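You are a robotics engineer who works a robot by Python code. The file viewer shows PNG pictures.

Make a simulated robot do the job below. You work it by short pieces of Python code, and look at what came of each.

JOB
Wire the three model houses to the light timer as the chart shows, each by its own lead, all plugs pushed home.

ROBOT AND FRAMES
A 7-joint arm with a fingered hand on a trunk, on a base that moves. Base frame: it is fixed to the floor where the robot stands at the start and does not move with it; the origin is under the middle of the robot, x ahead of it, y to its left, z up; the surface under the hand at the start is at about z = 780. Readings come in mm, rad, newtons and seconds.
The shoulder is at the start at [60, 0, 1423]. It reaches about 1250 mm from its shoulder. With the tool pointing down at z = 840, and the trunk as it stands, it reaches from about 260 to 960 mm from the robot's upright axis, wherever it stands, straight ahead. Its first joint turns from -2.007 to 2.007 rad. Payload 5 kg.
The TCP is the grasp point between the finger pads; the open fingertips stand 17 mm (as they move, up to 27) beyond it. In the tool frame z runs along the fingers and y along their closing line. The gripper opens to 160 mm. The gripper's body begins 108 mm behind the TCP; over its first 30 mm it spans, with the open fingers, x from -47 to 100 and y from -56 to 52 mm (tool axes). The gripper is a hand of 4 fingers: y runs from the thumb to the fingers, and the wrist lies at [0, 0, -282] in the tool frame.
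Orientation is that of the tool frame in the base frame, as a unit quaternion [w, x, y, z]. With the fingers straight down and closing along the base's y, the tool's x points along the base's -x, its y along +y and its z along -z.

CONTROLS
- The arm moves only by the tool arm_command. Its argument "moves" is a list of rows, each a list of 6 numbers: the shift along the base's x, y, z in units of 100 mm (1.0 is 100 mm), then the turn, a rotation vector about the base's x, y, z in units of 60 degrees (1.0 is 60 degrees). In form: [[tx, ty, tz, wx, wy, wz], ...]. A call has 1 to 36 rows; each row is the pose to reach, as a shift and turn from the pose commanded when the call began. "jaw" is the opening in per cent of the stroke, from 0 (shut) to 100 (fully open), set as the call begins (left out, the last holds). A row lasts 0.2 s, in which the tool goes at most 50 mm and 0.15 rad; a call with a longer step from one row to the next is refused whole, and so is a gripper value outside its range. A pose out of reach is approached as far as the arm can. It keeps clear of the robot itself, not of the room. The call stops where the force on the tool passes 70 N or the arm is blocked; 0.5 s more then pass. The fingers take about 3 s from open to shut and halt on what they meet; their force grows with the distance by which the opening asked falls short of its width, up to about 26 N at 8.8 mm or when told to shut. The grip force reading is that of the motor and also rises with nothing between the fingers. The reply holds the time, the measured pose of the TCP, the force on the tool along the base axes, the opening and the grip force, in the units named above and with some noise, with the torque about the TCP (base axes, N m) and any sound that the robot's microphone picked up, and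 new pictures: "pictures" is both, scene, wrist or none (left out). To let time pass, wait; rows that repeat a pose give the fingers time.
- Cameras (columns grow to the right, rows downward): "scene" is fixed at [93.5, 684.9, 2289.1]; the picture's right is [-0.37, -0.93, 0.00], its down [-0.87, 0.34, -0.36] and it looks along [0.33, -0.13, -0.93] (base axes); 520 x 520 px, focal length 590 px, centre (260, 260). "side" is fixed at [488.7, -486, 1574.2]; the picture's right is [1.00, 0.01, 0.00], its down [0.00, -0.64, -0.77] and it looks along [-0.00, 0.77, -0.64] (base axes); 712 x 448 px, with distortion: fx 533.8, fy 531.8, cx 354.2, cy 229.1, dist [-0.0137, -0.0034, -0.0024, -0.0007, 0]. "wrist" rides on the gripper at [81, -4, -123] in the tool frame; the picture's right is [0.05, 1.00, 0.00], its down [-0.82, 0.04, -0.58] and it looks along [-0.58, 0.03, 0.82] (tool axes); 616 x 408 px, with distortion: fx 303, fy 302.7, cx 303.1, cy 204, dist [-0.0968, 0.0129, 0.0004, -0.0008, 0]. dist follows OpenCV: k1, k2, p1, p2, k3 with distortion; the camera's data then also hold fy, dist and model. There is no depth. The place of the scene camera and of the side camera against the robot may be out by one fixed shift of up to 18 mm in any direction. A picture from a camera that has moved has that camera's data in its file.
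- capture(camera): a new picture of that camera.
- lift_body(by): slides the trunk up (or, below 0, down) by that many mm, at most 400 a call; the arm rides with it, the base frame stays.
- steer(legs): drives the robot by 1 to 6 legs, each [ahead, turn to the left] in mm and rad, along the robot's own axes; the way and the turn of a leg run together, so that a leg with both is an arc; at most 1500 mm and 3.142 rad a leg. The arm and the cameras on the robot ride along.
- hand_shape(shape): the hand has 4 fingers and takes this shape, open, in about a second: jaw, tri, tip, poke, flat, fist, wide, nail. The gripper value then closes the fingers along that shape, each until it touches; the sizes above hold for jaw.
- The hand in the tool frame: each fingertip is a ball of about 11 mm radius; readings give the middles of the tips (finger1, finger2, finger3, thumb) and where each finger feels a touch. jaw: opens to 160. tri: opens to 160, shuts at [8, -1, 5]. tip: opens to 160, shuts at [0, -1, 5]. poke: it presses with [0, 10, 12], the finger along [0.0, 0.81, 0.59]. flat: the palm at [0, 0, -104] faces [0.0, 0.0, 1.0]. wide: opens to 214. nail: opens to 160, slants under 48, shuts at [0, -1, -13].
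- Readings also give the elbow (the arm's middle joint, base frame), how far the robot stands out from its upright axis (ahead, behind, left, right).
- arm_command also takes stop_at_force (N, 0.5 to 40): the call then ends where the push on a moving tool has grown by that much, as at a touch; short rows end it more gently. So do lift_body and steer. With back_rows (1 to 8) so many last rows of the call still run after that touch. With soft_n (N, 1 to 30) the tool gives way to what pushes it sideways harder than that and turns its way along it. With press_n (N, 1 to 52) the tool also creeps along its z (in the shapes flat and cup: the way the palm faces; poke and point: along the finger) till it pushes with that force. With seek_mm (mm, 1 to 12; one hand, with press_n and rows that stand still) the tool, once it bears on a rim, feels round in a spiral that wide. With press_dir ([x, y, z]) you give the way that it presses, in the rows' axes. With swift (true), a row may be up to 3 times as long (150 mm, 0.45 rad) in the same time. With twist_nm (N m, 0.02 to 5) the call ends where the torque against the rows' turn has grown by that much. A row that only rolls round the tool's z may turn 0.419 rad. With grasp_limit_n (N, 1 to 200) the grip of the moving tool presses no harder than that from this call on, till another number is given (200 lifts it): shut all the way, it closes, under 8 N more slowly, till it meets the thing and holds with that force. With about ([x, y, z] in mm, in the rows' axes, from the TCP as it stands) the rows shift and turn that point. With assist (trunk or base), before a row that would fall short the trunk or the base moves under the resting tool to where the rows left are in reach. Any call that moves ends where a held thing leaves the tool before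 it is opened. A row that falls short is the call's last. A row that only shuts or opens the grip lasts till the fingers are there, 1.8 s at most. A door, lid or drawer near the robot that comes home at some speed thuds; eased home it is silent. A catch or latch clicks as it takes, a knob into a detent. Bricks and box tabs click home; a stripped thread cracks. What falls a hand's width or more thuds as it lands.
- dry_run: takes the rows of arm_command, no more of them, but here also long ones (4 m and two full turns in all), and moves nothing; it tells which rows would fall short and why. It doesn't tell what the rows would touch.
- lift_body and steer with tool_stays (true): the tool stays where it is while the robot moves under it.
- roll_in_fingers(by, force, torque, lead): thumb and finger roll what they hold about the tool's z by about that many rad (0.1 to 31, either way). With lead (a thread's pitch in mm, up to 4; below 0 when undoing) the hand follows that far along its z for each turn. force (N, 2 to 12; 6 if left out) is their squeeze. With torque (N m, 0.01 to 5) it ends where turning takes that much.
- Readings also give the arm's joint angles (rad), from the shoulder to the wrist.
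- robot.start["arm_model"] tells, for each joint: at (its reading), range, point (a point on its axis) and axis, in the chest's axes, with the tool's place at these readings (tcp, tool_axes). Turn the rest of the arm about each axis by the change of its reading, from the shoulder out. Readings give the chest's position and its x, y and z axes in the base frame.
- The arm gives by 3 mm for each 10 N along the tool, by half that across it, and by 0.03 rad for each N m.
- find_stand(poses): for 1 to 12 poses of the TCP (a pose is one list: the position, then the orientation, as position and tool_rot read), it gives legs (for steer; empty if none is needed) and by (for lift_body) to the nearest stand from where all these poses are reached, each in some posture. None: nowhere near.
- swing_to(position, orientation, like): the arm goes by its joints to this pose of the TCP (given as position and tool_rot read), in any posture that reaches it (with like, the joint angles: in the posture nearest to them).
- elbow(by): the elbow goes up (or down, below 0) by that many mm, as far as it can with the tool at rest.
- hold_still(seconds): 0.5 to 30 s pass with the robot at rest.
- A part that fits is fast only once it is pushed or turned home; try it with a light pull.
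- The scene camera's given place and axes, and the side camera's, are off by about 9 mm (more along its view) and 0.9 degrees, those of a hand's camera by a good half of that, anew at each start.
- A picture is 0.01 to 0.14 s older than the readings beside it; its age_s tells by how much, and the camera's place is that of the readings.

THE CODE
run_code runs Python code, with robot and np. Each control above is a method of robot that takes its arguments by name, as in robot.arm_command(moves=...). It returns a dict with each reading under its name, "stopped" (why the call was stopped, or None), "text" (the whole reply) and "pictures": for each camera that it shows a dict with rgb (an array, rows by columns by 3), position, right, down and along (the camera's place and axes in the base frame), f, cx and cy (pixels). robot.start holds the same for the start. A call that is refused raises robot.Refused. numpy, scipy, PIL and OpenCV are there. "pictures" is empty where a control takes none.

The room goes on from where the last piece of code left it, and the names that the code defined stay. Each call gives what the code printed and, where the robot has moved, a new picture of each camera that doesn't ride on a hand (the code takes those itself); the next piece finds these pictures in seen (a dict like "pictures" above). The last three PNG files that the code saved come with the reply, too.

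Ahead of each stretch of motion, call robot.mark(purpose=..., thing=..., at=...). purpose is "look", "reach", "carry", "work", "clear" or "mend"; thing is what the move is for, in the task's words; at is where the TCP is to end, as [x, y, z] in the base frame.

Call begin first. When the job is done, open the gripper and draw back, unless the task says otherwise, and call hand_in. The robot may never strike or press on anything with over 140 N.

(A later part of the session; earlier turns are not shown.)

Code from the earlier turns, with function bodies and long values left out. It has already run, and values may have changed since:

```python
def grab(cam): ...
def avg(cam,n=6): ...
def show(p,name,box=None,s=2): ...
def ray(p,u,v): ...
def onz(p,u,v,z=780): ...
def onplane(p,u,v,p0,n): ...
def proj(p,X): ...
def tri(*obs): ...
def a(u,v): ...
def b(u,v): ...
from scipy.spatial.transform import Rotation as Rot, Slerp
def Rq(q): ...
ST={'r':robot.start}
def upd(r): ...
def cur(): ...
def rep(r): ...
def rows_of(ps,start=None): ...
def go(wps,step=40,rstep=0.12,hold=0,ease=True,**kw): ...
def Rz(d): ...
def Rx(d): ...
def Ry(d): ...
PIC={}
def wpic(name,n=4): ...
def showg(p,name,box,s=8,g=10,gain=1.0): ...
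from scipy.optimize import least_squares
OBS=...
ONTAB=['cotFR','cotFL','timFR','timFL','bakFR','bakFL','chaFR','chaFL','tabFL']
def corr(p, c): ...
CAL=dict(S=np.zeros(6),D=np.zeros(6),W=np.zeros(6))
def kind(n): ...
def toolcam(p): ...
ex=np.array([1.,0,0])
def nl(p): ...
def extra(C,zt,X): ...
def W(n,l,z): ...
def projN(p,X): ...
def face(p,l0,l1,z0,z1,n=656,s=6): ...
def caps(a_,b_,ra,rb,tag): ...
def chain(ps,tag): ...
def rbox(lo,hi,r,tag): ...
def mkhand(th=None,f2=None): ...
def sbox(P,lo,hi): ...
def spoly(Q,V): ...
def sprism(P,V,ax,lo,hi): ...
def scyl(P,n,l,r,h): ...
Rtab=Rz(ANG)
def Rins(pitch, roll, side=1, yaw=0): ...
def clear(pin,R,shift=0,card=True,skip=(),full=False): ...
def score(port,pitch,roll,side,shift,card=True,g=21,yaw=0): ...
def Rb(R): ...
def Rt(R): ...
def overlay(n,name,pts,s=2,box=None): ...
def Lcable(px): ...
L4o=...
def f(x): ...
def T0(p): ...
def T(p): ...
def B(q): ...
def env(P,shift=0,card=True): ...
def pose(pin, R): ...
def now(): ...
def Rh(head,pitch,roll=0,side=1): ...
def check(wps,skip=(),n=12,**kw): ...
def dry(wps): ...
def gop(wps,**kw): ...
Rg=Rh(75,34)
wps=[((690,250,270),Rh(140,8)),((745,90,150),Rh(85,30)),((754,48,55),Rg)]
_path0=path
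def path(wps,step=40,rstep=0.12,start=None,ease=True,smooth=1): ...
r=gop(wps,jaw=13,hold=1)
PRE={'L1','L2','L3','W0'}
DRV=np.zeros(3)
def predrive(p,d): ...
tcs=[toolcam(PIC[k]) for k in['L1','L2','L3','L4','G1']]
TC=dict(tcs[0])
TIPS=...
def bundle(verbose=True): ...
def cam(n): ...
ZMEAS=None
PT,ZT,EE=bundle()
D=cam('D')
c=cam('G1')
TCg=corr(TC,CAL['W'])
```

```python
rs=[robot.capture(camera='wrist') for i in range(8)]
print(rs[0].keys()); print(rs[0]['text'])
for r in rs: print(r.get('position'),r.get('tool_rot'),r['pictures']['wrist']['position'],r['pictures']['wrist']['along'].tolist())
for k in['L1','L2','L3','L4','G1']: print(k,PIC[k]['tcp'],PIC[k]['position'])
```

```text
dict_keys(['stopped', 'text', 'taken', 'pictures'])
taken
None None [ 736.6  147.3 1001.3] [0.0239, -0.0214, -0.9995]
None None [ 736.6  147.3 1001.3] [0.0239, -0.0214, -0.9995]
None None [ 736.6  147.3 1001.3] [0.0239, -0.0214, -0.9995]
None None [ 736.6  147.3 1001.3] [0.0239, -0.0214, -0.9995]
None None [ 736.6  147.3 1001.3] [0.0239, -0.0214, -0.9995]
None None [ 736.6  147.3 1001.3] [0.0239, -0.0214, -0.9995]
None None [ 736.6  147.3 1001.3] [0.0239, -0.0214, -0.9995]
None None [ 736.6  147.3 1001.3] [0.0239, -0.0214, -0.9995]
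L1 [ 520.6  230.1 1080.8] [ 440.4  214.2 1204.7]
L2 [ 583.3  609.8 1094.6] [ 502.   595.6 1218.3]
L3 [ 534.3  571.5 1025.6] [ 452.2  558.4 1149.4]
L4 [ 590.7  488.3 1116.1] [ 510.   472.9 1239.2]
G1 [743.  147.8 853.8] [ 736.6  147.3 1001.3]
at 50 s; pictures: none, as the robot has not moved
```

```python
def Mof(p):
    M=np.array([p['right'],p['down'],p['along']]).T; U,_,Vt=np.linalg.svd(M); return U@Vt
def tool_from(p):
    R=Rot.from_matrix(Mof(p)@Mof(TC).T); return p['position']-R.apply(TC['position']),R
def settle(p=None):
    p=p or grab('wrist'); t,R=tool_from(p); q=R.as_quat()
    r=dict(ST['r']); r['position']=list(t); r['tool_rot']=[q[3],q[0],q[1],q[2]]; ST['r']=r; return t,R
def wpic(name,n=6):
    grab('wrist'); p=avg('wrist',n); p['tcp'],p['R']=settle(p); PIC[name]=p; return p
ZT0=778.7; OFF=np.zeros(3)
settle(); print(now()[0],(now()[1]*Rg.inv()).as_rotvec()*57.3)
TCg=corr(TC,CAL['W']); PINCH=onplane(TCg,300,191.7,[0,0,0],ex); print('pinch in tool',PINCH)
PINCH=np.array([0,PINCH[1],5.3])
c=cam('G1'); Ff=T(onz(c,307.5,156.2,ZT+5.5)); Rr=T(onz(c,308.7,193,ZT+5.5)); d=(Ff-Rr)/np.linalg.norm(Ff-Rr); tg=Ff-21*d; print(Ff,Rr,tg)
Rg=Rh(75.3,34)
r=gop([((tg[0],tg[1],19),Rg)],step=16,hold=1); wpic('G2'); show(PIC['G2'],'a',(200,110,420,260),6); print(now()[0])
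```

```text
[753.5  56.   70.2] [0.3 0.1 0.3]
pinch in tool [ 0.  -0.7  5.2]
[765.9  80.4   5.5] [761.3  55.1   5.5] [762.2  59.7   5.5]
t 51.9 pos [749.5, 151.0, 804.3] F [-0.5, -0.4, 0.2] T [0.0, 0.0, -0.01] open 21.8 ff 0.1 stop None
  pinch [762.7  57.6  21.2]
[761.5  56.7  19.2]
at 52 s; pictures: scene, side, a.png
```

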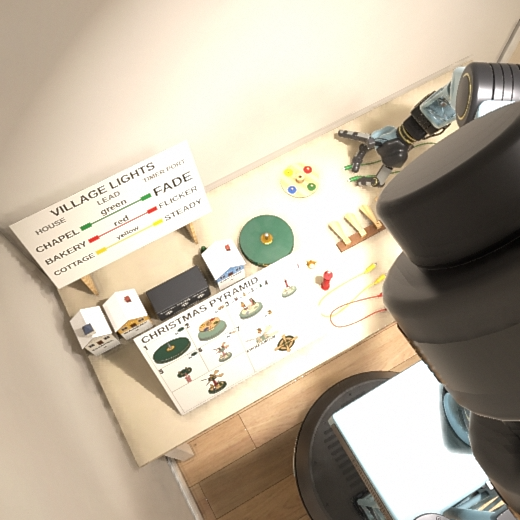

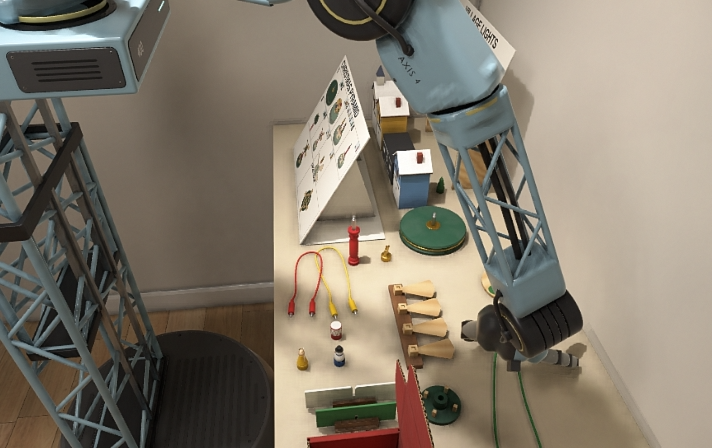

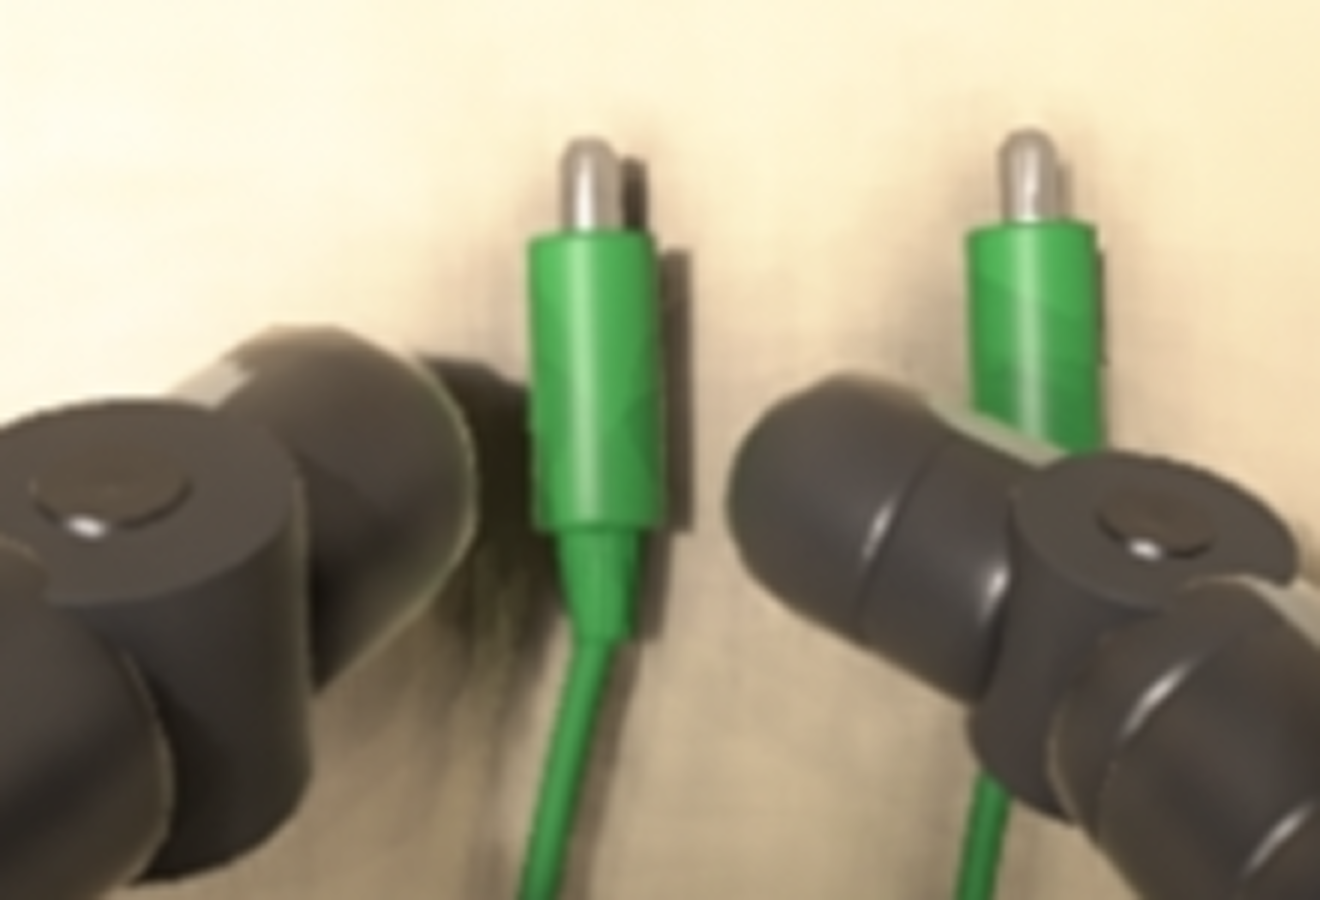

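```python
def px(x,y,box,s): return (box[0]+(x+.5)/s-.5, box[1]+(y+.5)/s-.5)
c=cam('G2'); bx=(200,110)
Ff=T(onz(c,*px(592,238,bx,6),ZT+5.5)); Rr=T(onz(c,*px(600,528,bx,6),ZT+5.5)); d=(Ff-Rr)/np.linalg.norm(Ff-Rr); tg=Ff-21*d; print(Ff,Rr,tg,np.linalg.norm(Ff-Rr),np.degrees(np.arctan2(d[1],d[0])))
left=np.array([-d[1],d[0],0]); tg=tg+1.0*left
p0=now()[0]
ps=path([pose((tg[0],tg[1],15.5),Rg),pose((tg[0],tg[1],6),Rg)],step=1.3,ease=False)
r=upd(robot.arm_command(moves=rows_of(ps),stop_at_force=3)); print(r['text']); wpic('G3'); print(now()[0]); show(PIC['G3'],'a',(200,110,420,260),6)
```

```text
[765.6  79.3   5.5] [760.9  54.    5.5] [761.8  58.6   5.5] 25.72694532702681 79.39653505776629
time: 53.5
position: [747.6, 151.9, 800.1]
tool_rot: [-0.191, 0.72, 0.631, 0.219]
wrist_force: [-0.2, -0.2, 0.9]
torque: [0.0, 0.0, 0.01]
opening: 21.8
finger_force: 0.1
shape: tip
fingertips: [[29.7, 124.9, -14.7], [0.2, 19.5, 5.8], [-29.8, 124.9, -14.5], [0.1, -23.1, 4.7]]
touch: [-, -, -, [-7.0, -25.6, 19.2]]
joint angles: [0.593, 1.471, 0.002, 1.213, 0.787, 0.836, -0.972]
elbow: [509.2, 103.6, 1429.9]
joints allow a turn about the tool's z of: [4.189, -2.967]
trunk travel left (down, up): [-777.0, 213.0]
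robot x, y, heading: [-1.3, 313.1, 0.136]
stands out: [860.0, 310.0, 350.0, 476.0]
chest position: [0.1, 314.7, 1422.0]
chest axes: [[0.9902, 0.1396, 0.0], [-0.1396, 0.9902, 0.0001], [0.0, -0.0001, 1.0]]
stopped in row 6: the force on the tool changed by as much as was asked; the commanded pose now lies on the row's line, as far along as the tool got
[761.6  59.2  15. ]
at 54 s; pictures: scene, side, a.png
```

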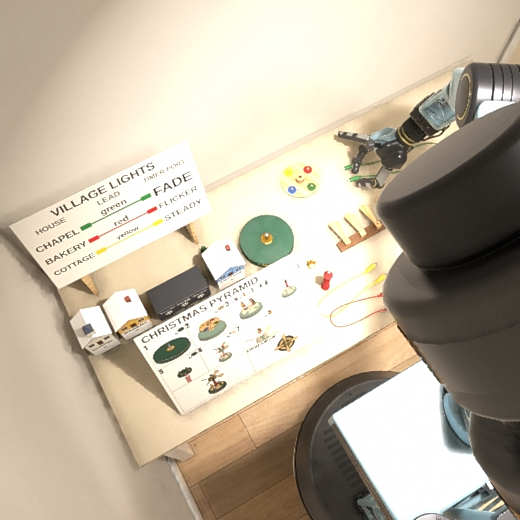

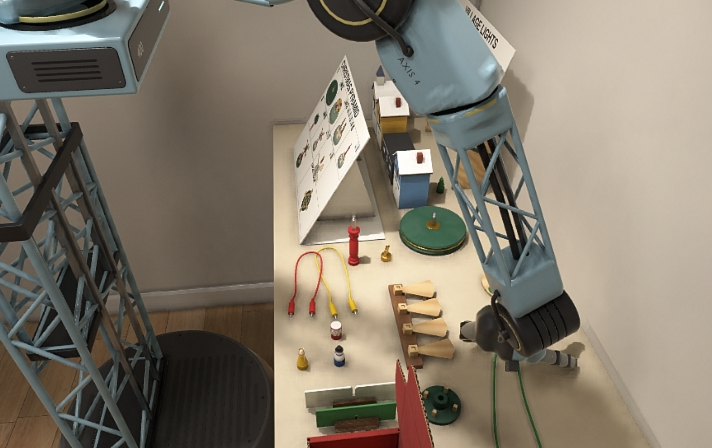

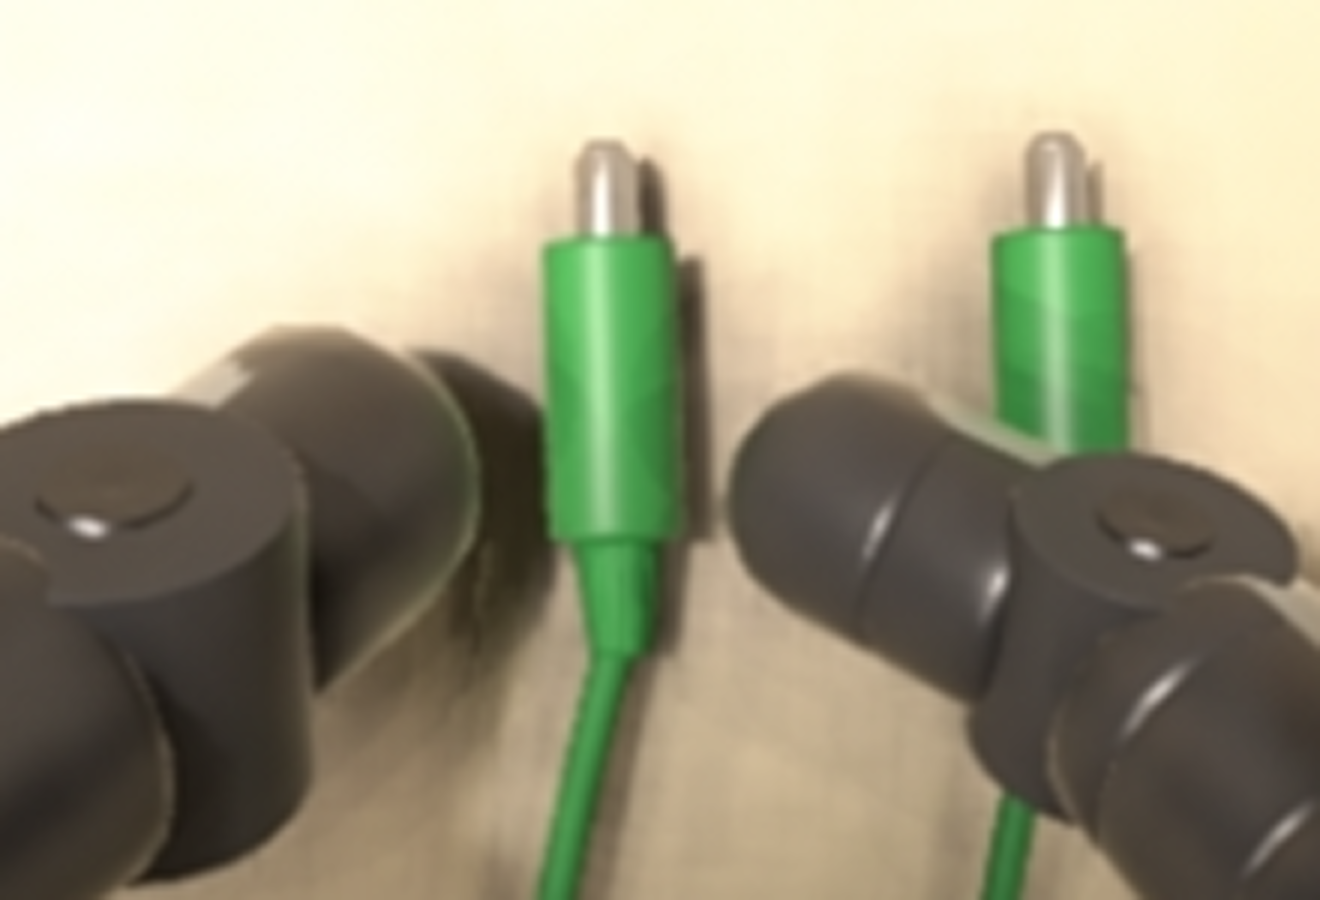

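```python
Z6=[0.]*6
r=upd(robot.arm_command(moves=[Z6]*3,press_n=5,press_dir=[0,0,-1])); print(r['wrist_force'],r.get('touch'),r['fingertips']); settle(); print(now()[0])
r=upd(robot.arm_command(moves=[Z6]*3,jaw=0,grasp_limit_n=10)); print(r['text']); wpic('G4'); print(now()[0]); show(PIC['G4'],'a',(200,110,420,260),6)
```

```text
[-1.8, -0.2, 6.3] [None, None, None, [-8.1, -25.7, 19.7]] [[29.7, 124.9, -14.7], [0.2, 19.5, 5.8], [-29.8, 124.9, -14.5], [0.1, -23.1, 4.7]]
[761.   58.6  16.3]
time: 56.0
position: [747.9, 151.6, 800.2]
tool_rot: [-0.191, 0.719, 0.632, 0.219]
wrist_force: [-1.9, 1.0, 6.9]
mean force: [-1.84, 0.49, 6.98]
torque: [-0.05, -0.11, -0.01]
opening: 2.0
finger_force: 4.9
shape: tip
fingertips: [[30.2, 114.6, -7.8], [0.4, 8.9, 5.8], [-29.7, 115.3, -6.9], [0.0, -15.0, 4.2]]
touch: [-, [-3.1, 2.3, 10.0], [-36.3, 115.7, 0.0], [-4.6, -9.9, 13.1]]
joint angles: [0.595, 1.473, 0.002, 1.21, 0.785, 0.838, -0.972]
elbow: [508.1, 101.0, 1426.2]
joints allow a turn about the tool's z of: [4.189, -2.967]
trunk travel left (down, up): [-777.0, 213.0]
robot x, y, heading: [-1.3, 313.1, 0.136]
stands out: [852.0, 310.0, 350.0, 477.0]
chest position: [-0.2, 314.8, 1422.0]
chest axes: [[0.9902, 0.1397, 0.0002], [-0.1397, 0.9902, 0.0], [-0.0002, 0.0, 1.0]]
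[760.6  57.7  15.9]
at 56 s; pictures: scene, side, a.png
```

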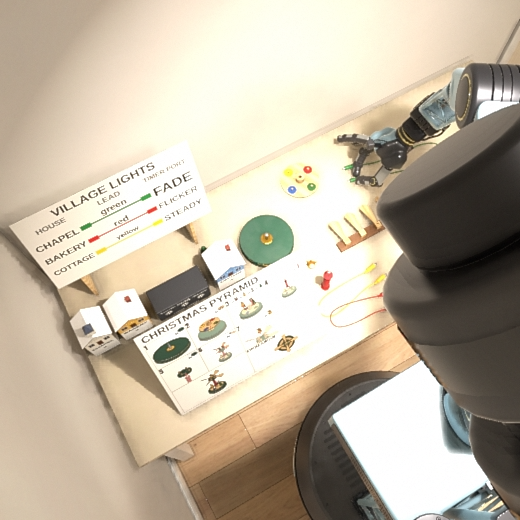

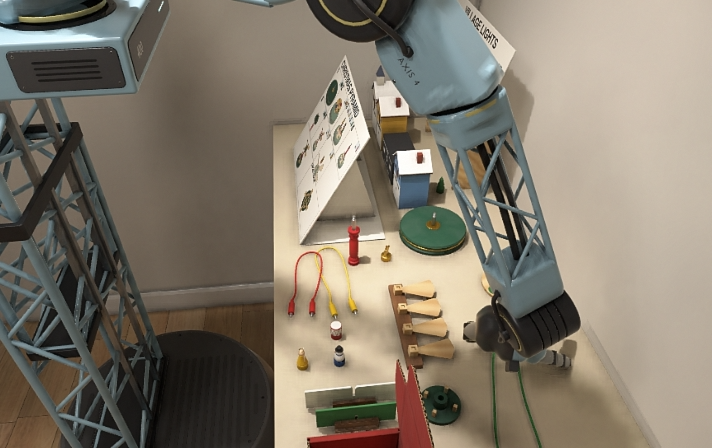

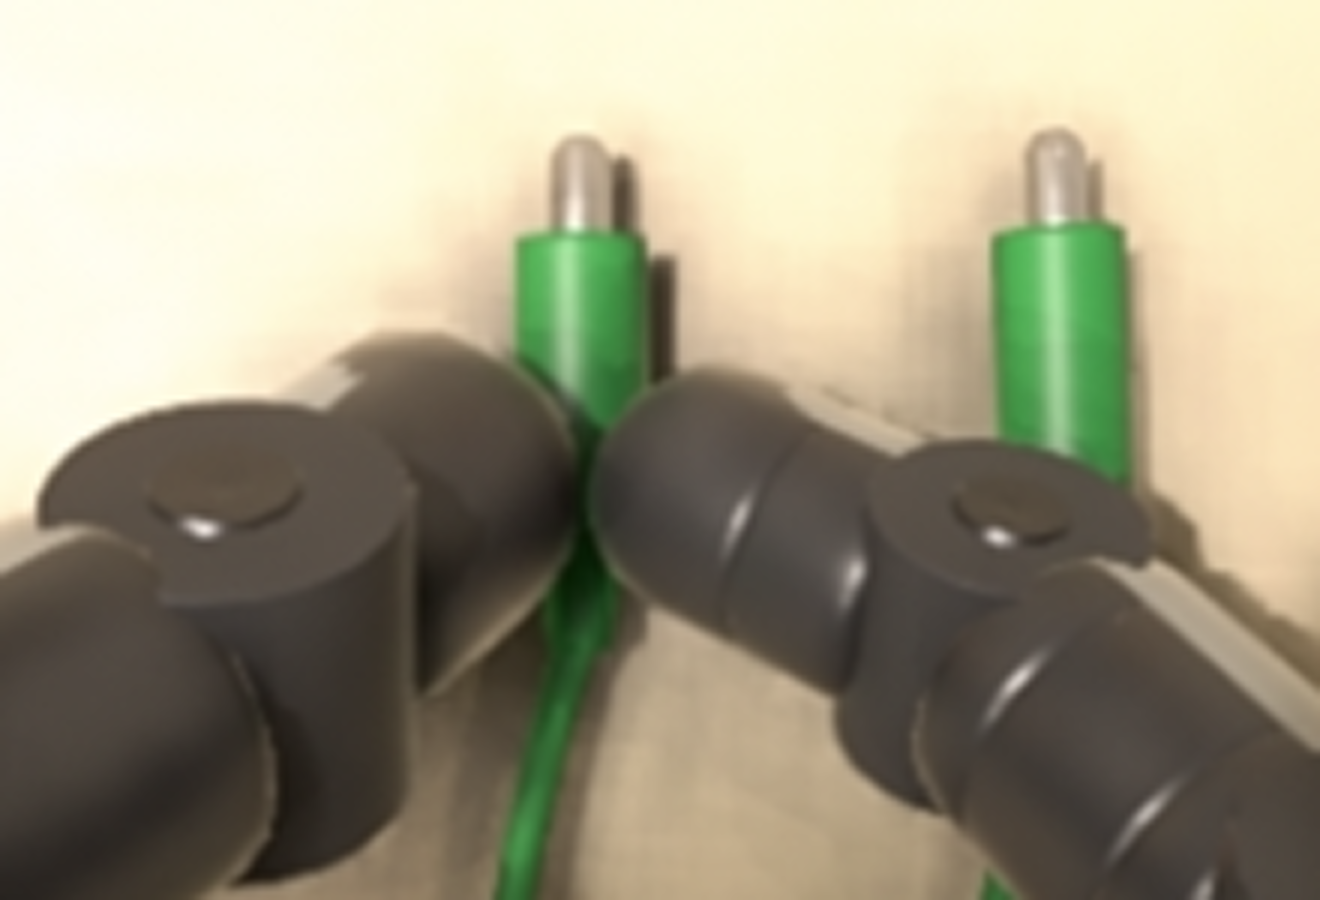

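```python
robot.mark(purpose='carry',thing='green lead, first plug',at=list(cur()[0]+[0,0,35]))
r=upd(robot.arm_command(moves=[[0,0,z/100,0,0,0] for z in(3,8,15,23,30,35,35)])); print(r['text']); wpic('G5'); print(now()[0]); show(PIC['G5'],'a',(200,110,420,260),6)
```

```text
time: 57.3
position: [749.8, 152.8, 810.5]
tool_rot: [-0.191, 0.719, 0.632, 0.219]
wrist_force: [-0.1, 0.2, 0.5]
torque: [0.0, -0.01, 0.0]
opening: 0.0
finger_force: 10.3
shape: tip
fingertips: [[30.3, 103.4, 0.1], [0.1, 5.2, 5.2], [-30.2, 103.0, 1.0], [-0.1, -12.3, 3.8]]
joint angles: [0.595, 1.454, 0.005, 1.227, 0.782, 0.838, -0.967]
elbow: [507.6, 102.2, 1438.5]
joints allow a turn about the tool's z of: [4.189, -2.967]
trunk travel left (down, up): [-777.0, 213.0]
robot x, y, heading: [-1.3, 313.1, 0.136]
stands out: [843.0, 310.0, 350.0, 477.0]
chest position: [-0.0, 314.7, 1422.0]
chest axes: [[0.9902, 0.1396, 0.0001], [-0.1396, 0.9902, 0.0], [-0.0001, -0.0001, 1.0]]
stopped in row 4: the held thing left the tool; the commanded pose is now the measured one
[762.4  58.5  26.3]
at 57 s; pictures: scene, side, a.png
```

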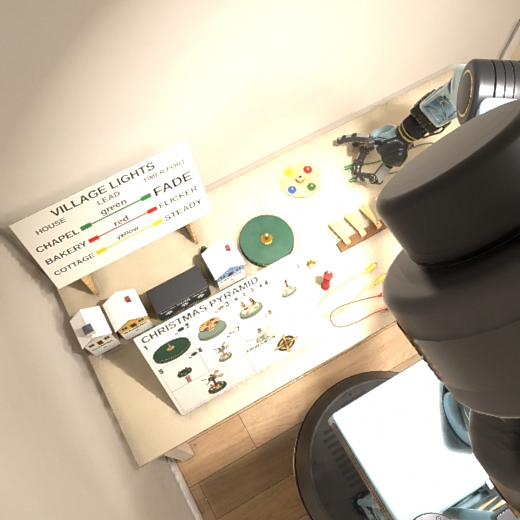

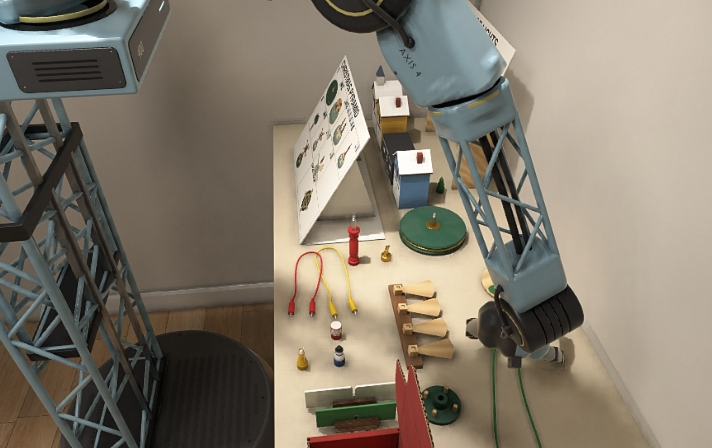

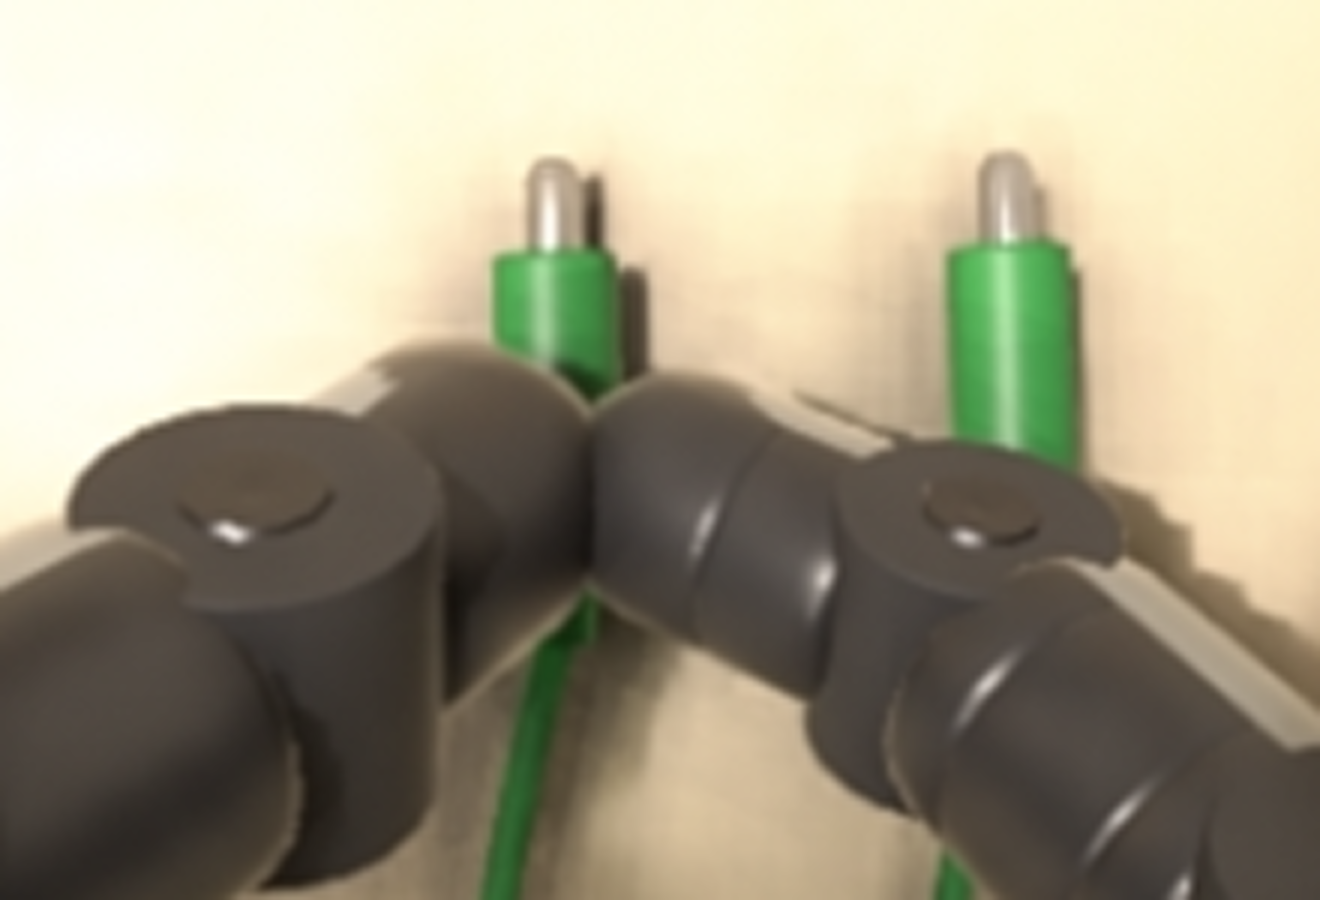

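```python
G2T=np.array([761.8,58.6,5.5]); Rg=Rh(79.4,0)
robot.mark(purpose='mend',thing='green lead, first plug',at=list(B((762,59,2))))
r=gop([((762,59,45),Rh(77,24)),((762,59,62),Rg)],step=20,jaw=30)
r=upd(robot.hand_shape(shape='nail'))
PINCH=np.array([0,-1,-13.]); settle(); print(now()[0])
p0=now()[0]
ps=[pose((762,59,p0[2]-(p0[2]-34)*s),Rg) for s in [0,.02,.04,.07,.1,.14,.2,.28,.38,.5,.62,.75,.88,.97,1,1]]
r=upd(robot.arm_command(moves=rows_of(ps),jaw=10)); print(r['text']); wpic('G6'); print(now()[0]); show(PIC['G6'],'a',(200,110,420,260),6)
```

```text
t 59.1 pos [749.5, 155.5, 846.8] F [-0.2, -1.3, 0.3] T [0.02, 0.02, -0.01] open 47.8 ff 0.2 stop None
  pinch [762.5  59.1  62.8]
[760.5  58.1  81.5]
time: 63.8
position: [751.1, 157.1, 798.6]
tool_rot: [0.002, 0.728, 0.686, 0.001]
wrist_force: [0.0, 0.2, 0.7]
torque: [0.0, -0.03, 0.02]
opening: 15.2
finger_force: 0.1
shape: nail
fingertips: [[30.3, 122.1, -13.6], [-0.3, 18.2, -12.2], [-30.0, 123.3, -12.6], [-0.1, -21.0, -13.9]]
joint angles: [0.173, 1.372, -0.291, 1.412, 0.686, 0.456, -0.665]
elbow: [558.1, 289.6, 1478.5]
joints allow a turn about the tool's z of: [4.014, -3.491]
trunk travel left (down, up): [-777.0, 213.0]
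robot x, y, heading: [-1.3, 313.1, 0.136]
stands out: [864.0, 310.0, 350.0, 350.0]
chest position: [0.1, 313.6, 1419.0]
chest axes: [[0.9902, 0.1396, -0.0002], [-0.1396, 0.9902, 0.0], [0.0002, 0.0, 1.0]]
[762.6  59.5  32. ]
at 64 s; pictures: scene, side, a.png
```

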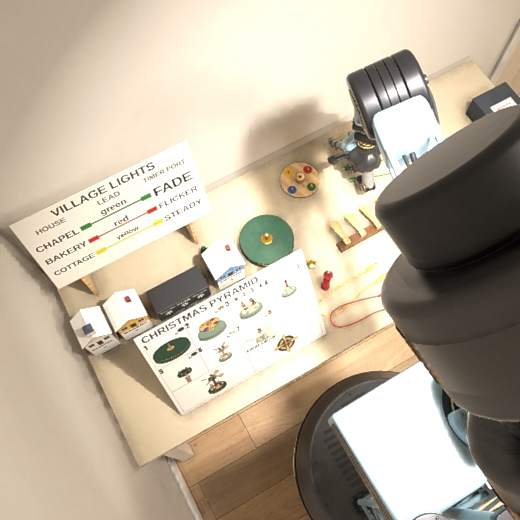

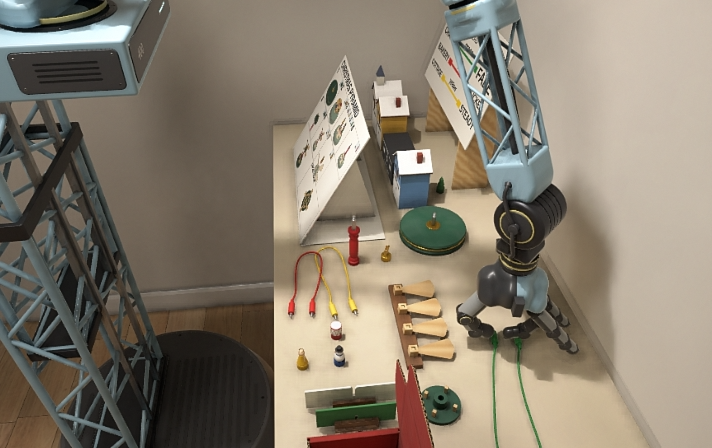

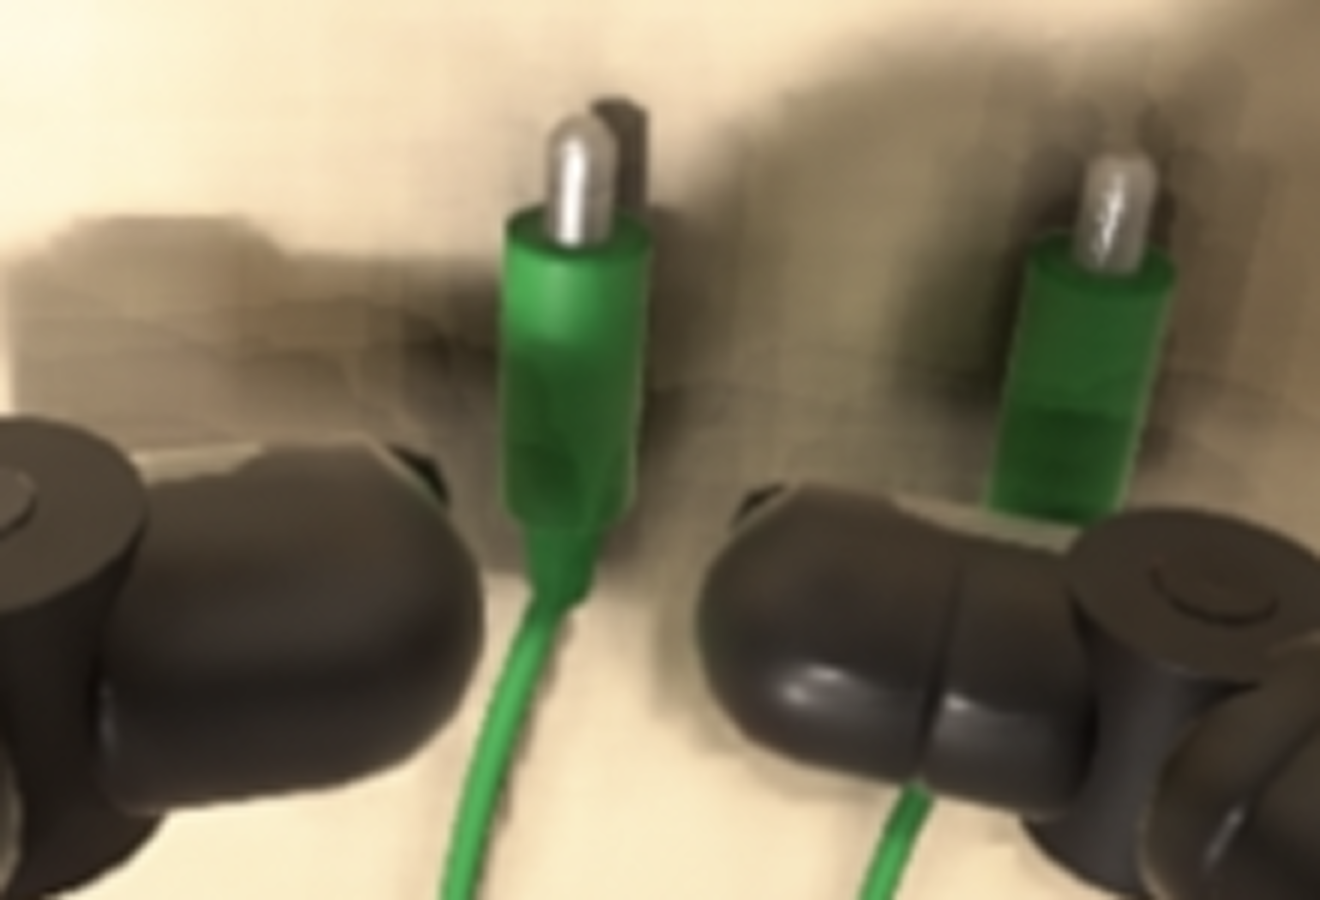

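```python
c=cam('G6'); TCg=corr(TC,CAL['W']); pin=onplane(TCg,*px(590.5,622,bx,6),[0,0,0],ex); print('pinch',pin); PINCH=np.array([0,pin[1],-13.])
Ff=T(onz(c,*px(578,240,bx,6),ZT0+5.5)); Rr=T(onz(c,*px(567,495,bx,6),ZT0+5.5)); No=T(onz(c,*px(583,125,bx,6),ZT0+5.5)); d=(No-Rr)/np.linalg.norm(No-Rr); tg=Ff-21*d; print(No,Ff,Rr,tg,np.degrees(np.arctan2(d[1],d[0])))
left=np.array([-d[1],d[0],0]); tg=tg+0.8*left
ps=path([pose((tg[0],tg[1],20),Rg)],step=6,ease=False); ps+=path([pose((tg[0],tg[1],7),Rg)],step=1.5,ease=False,start=ps[-1])
r=upd(robot.arm_command(moves=rows_of(ps),stop_at_force=3)); rep(r); print(r.get('touch')); settle(); print(now()[0])
r=upd(robot.arm_command(moves=[Z6]*2,press_n=4,press_dir=[0,0,-1])); rep(r); print(r.get('touch'),r['fingertips']); wpic('G7'); print(now()[0]); show(PIC['G7'],'a',(200,110,420,260),6)
```

```text
pinch [  0.   -1.4 -12.3]
[765.2  87.4   5.5] [763.5  77.9   5.5] [759.   54.3   5.5] [759.6  57.3   5.5] 79.3996025182825
t 65.8 pos [749.0, 153.7, 784.2] F [-0.1, 0.0, 1.4] T [-0.01, -0.05, -0.01] open 15.5 ff 0.2 stop stopped in row 8: the force on the tool changed by as much as was asked; the commanded pose now lies on the row's line, as far along as the tool got
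[None, [0.2, 40.1, -7.5], None, None]
[760.2  56.4  18. ]
t 66.3 pos [748.7, 154.0, 783.2] F [-1.6, -0.4, 2.0] T [-0.04, -0.11, -0.03] open 15.2 ff 0.1 stop None
[None, [-0.6, 42.4, -7.9], None, None] [[29.8, 122.8, -12.5], [0.0, 19.3, -10.8], [-30.5, 120.6, -12.4], [0.5, -21.2, -13.3]]
[758.9  56.9  17.8]
at 66 s; pictures: scene, side, a.png
```

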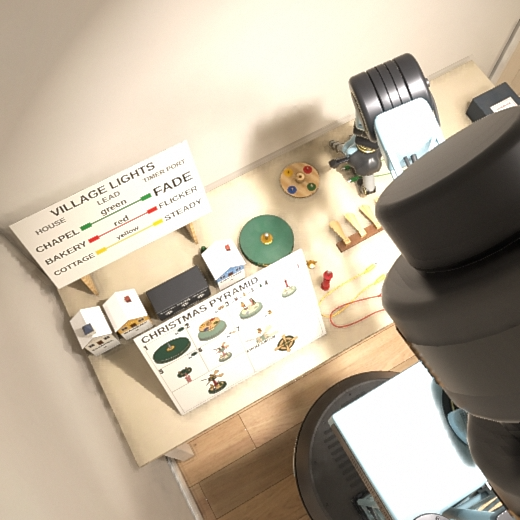

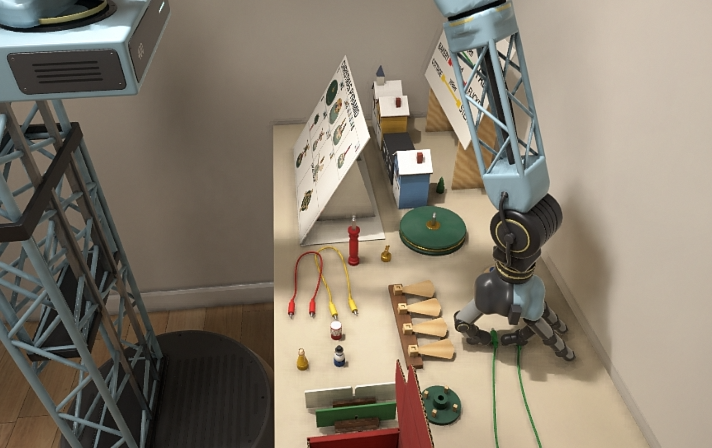

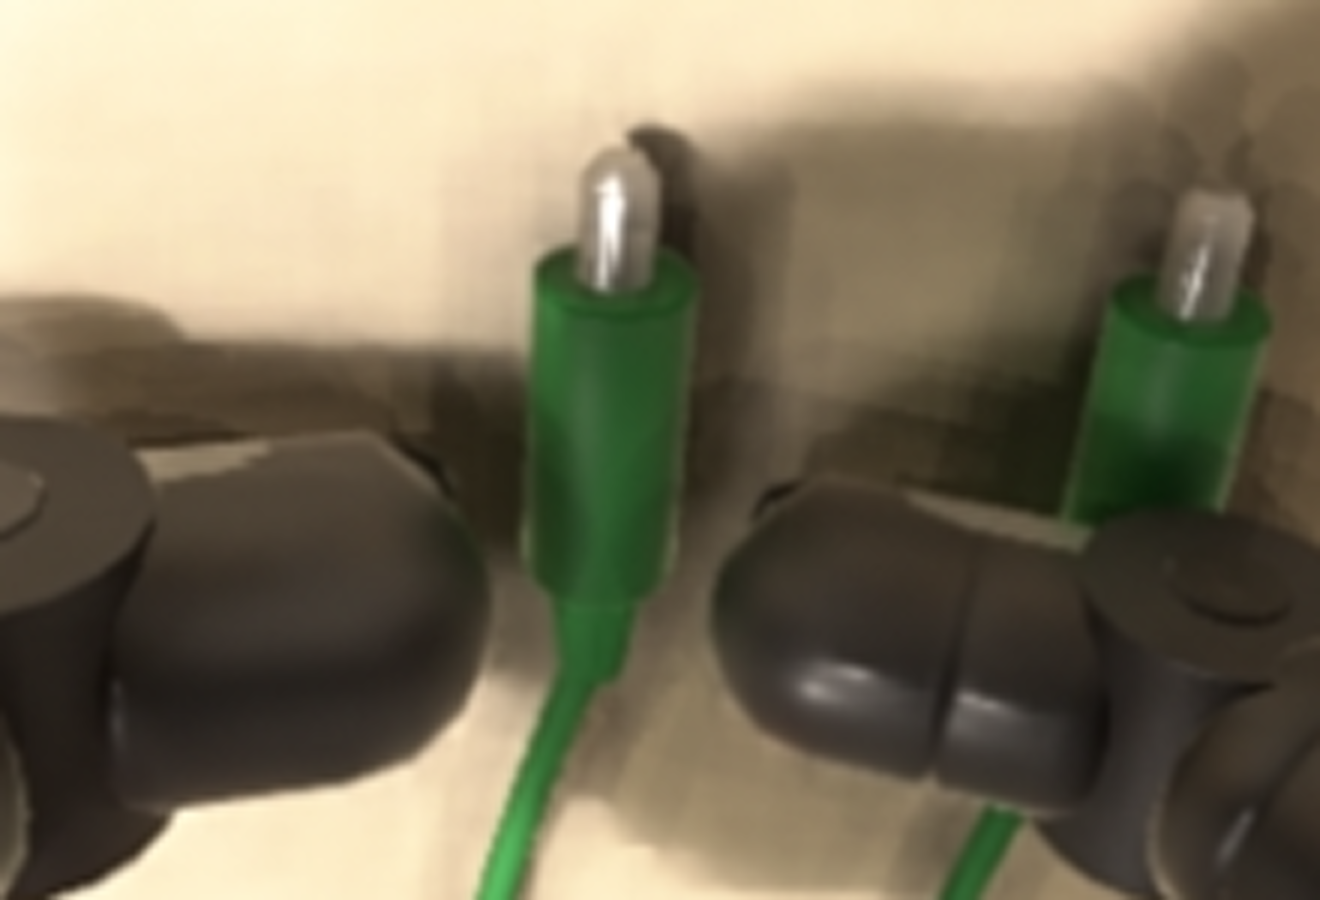

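```python
rows=[list(Rtab.apply(left*a_+np.array([0,0,h_]))/100)+[0,0,0] for a_,h_ in[(0.5,1.8),(2.5,1.8),(4.5,1),(6.5,0),(8.5,-1.2),(10.5,-2.4),(11.5,-3.4),(11.5,-4.2)]]
r=upd(robot.arm_command(moves=rows)); rep(r); print(r.get('touch')); settle(); print(now()[0])
r=upd(robot.arm_command(moves=[Z6]*3,press_n=4,press_dir=[0,0,-1])); rep(r); print(r.get('touch'),r['fingertips']); wpic('G8'); print(now()[0]); show(PIC['G8'],'a',(200,110,420,260),6)
```

```text
t 68.2 pos [738.1, 154.0, 781.7] F [0.0, -1.0, 10.5] T [-0.02, -0.5, -0.03] open 16.3 ff 0.1 stop None
[None, [-0.3, 45.8, -9.2], None, None]
[748.8  56.7  16.7]
t 69.3 pos [736.4, 155.1, 782.2] F [-0.4, -0.8, 5.0] T [0.01, -0.29, -0.03] open 14.9 ff 0.0 stop None
[None, [0.6, 47.1, -9.0], None, None] [[29.8, 122.8, -12.5], [0.0, 17.6, -11.0], [-30.0, 122.1, -12.6], [0.5, -21.2, -13.3]]
[748.1  60.3  16.4]
at 69 s; pictures: scene, side, a.png
```

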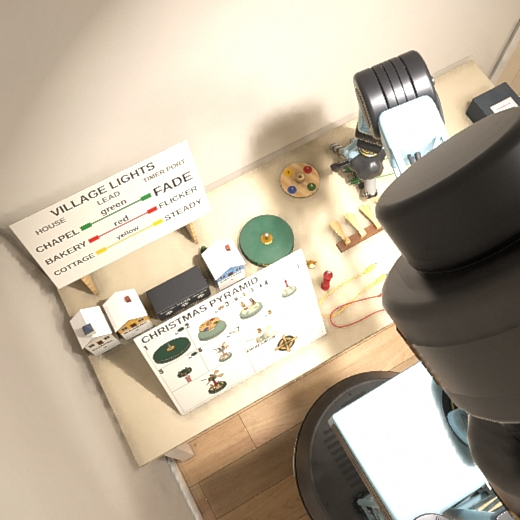

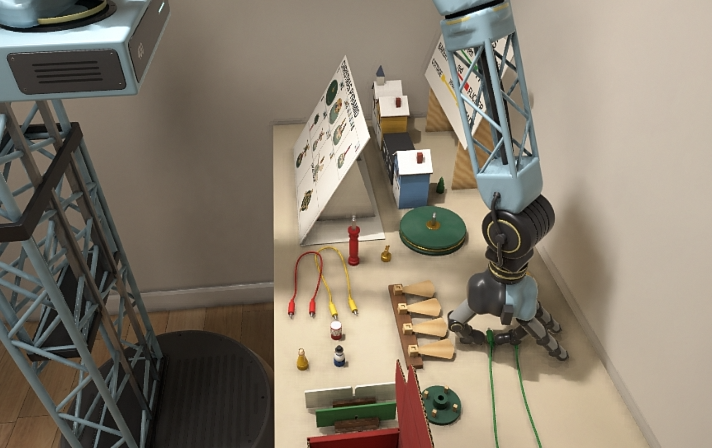

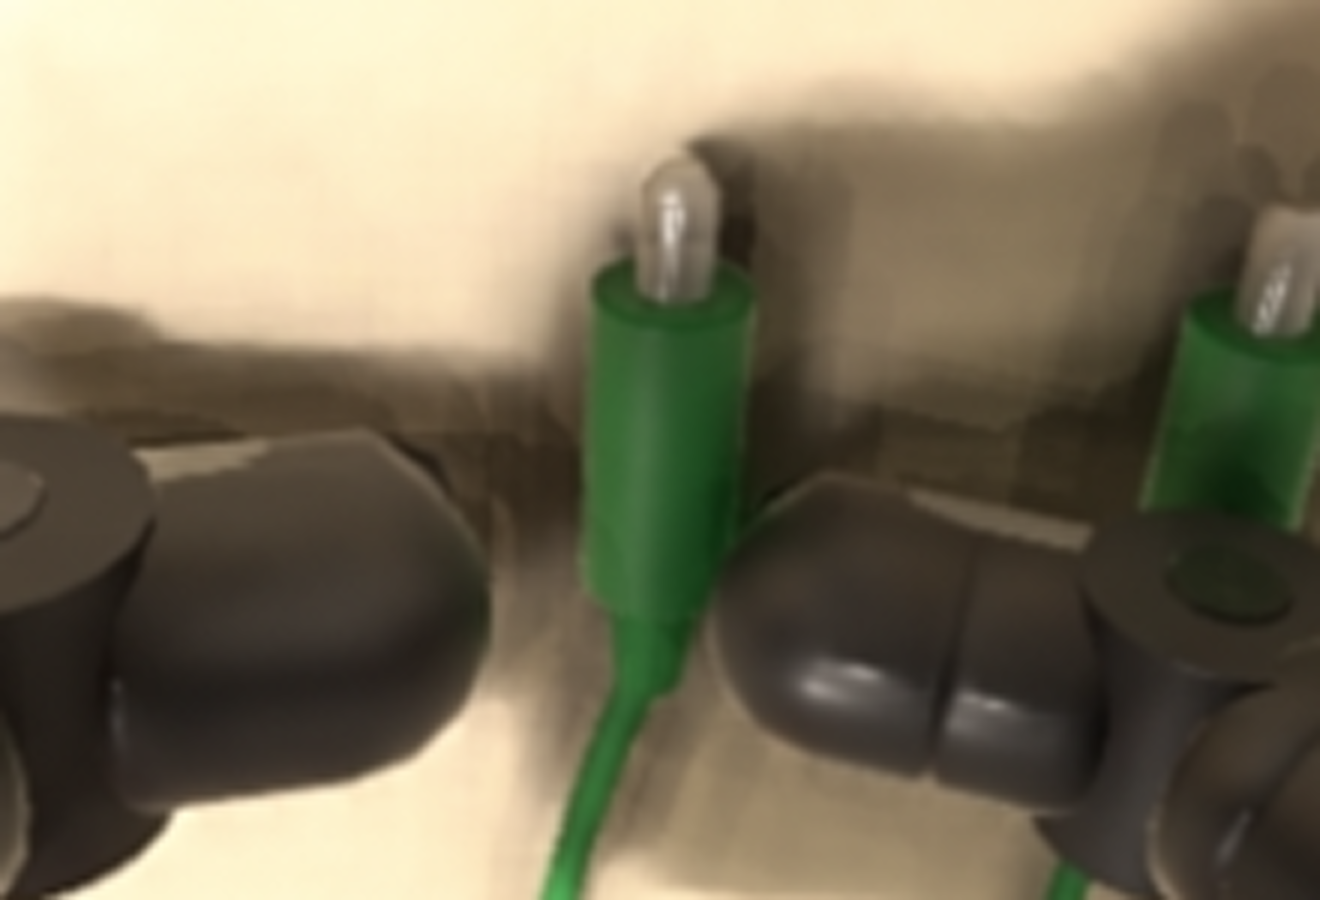

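```python
for uv in[(178,162),(152,138),(172,187)]: print(T(onz(cam('G1'),*uv,ZT0+22)),T(onz(cam('G1'),*uv,ZT0+32)))
for uv in[(454,350),(447,338),(450,359)]: print(T(onz(D,*uv,ZT0+25)))
show(PIC['G8'],'a'); showg(avg('side'),'b',(420,280,590,380),7,gain=1.5)
```

```text
[682.3  92.4  22. ] [685.8  90.3  32. ]
[668.6 111.5  22. ] [672.8 108.5  32. ]
[675.1  77.4  22. ] [678.9  76.1  32. ]
[674.4  32.3  25. ]
[668.9  59.8  25. ]
[662.5  14.3  25. ]
at 69 s; pictures: a.png, b.png
```

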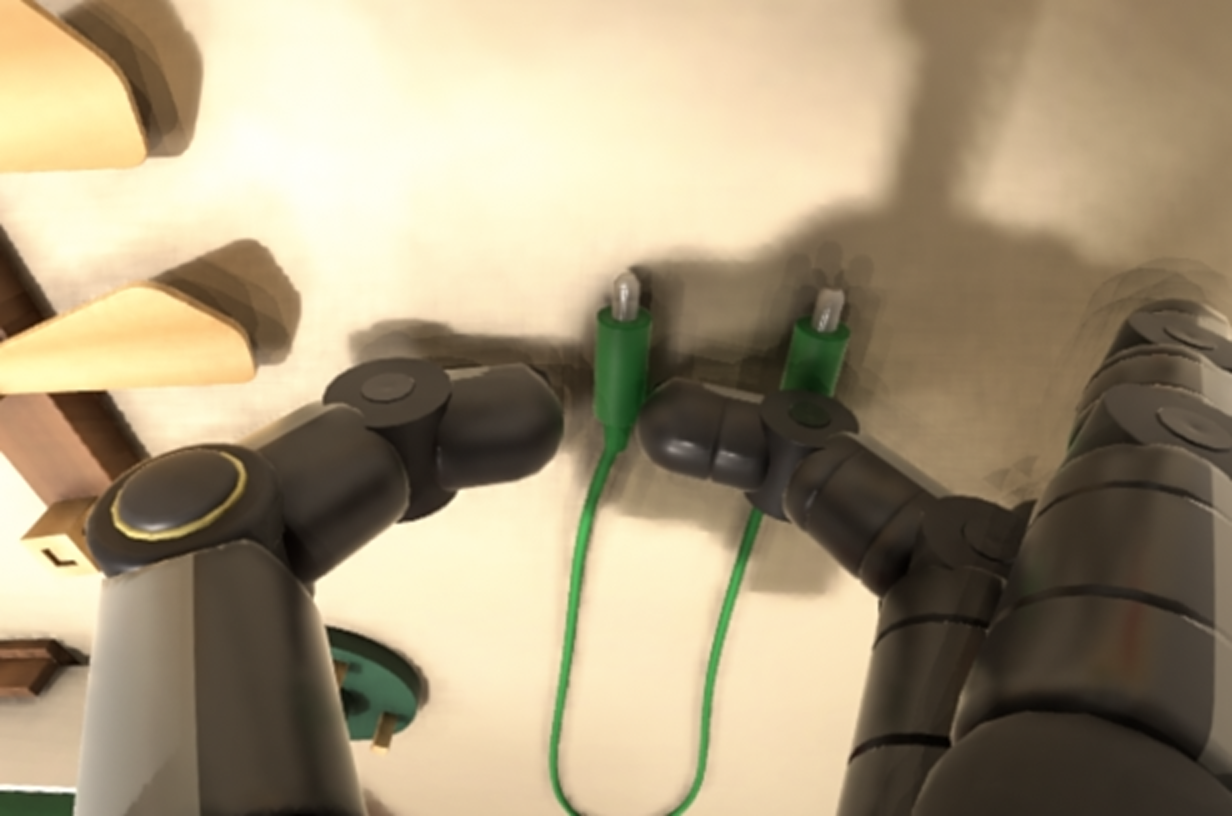

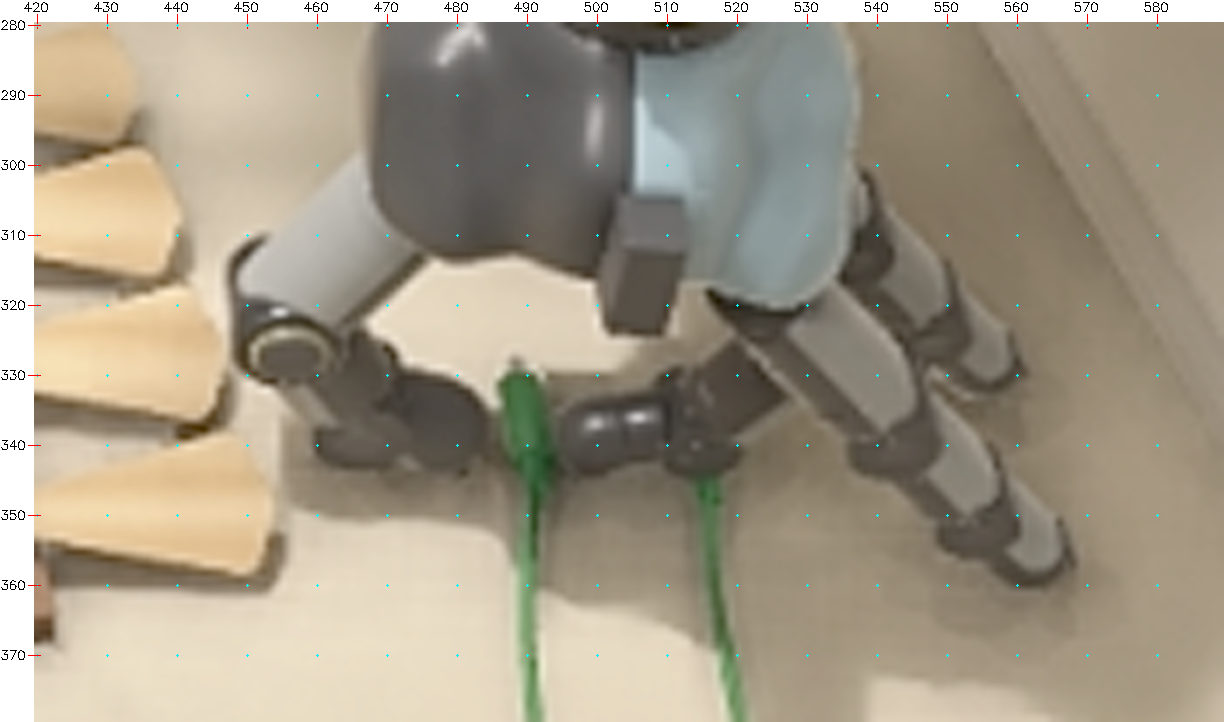

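```python
rows=[list(Rtab.apply(left*a_+np.array([0,0,h_]))/100)+[0,0,0] for a_,h_ in[(0,3),(1,3.5),(3.5,3.5),(6,3),(7.5,1.5),(7.5,0),(7.5,-1.5)]]
r=upd(robot.arm_command(moves=rows)); rep(r); print(r.get('touch')); settle(); print(now()[0])
r=upd(robot.arm_command(moves=[Z6]*3,press_n=4,press_dir=[0,0,-1])); rep(r); print(r.get('touch'),r['fingertips']); wpic('G9'); print(now()[0]); show(PIC['G9'],'a',(150,110,460,260),4)
```

```text
t 71.3 pos [729.9, 154.5, 779.2] F [-0.2, 1.1, 0.3] T [0.02, 0.0, -0.02] open 15.0 ff 0.1 stop None
None
[741.4  60.9  13.5]
t 72.2 pos [730.0, 154.8, 779.1] F [0.0, 0.7, 5.0] T [-0.01, 0.04, 0.0] open 15.4 ff 0.1 stop None
[None, [-1.3, 16.4, -1.8], None, [0.3, -20.7, -0.6]] [[29.8, 122.8, -12.5], [0.1, 18.4, -12.3], [-30.0, 122.1, -12.6], [-0.2, -20.9, -13.6]]
[740.9  60.4  13.2]
at 72 s; pictures: scene, side, a.png
```

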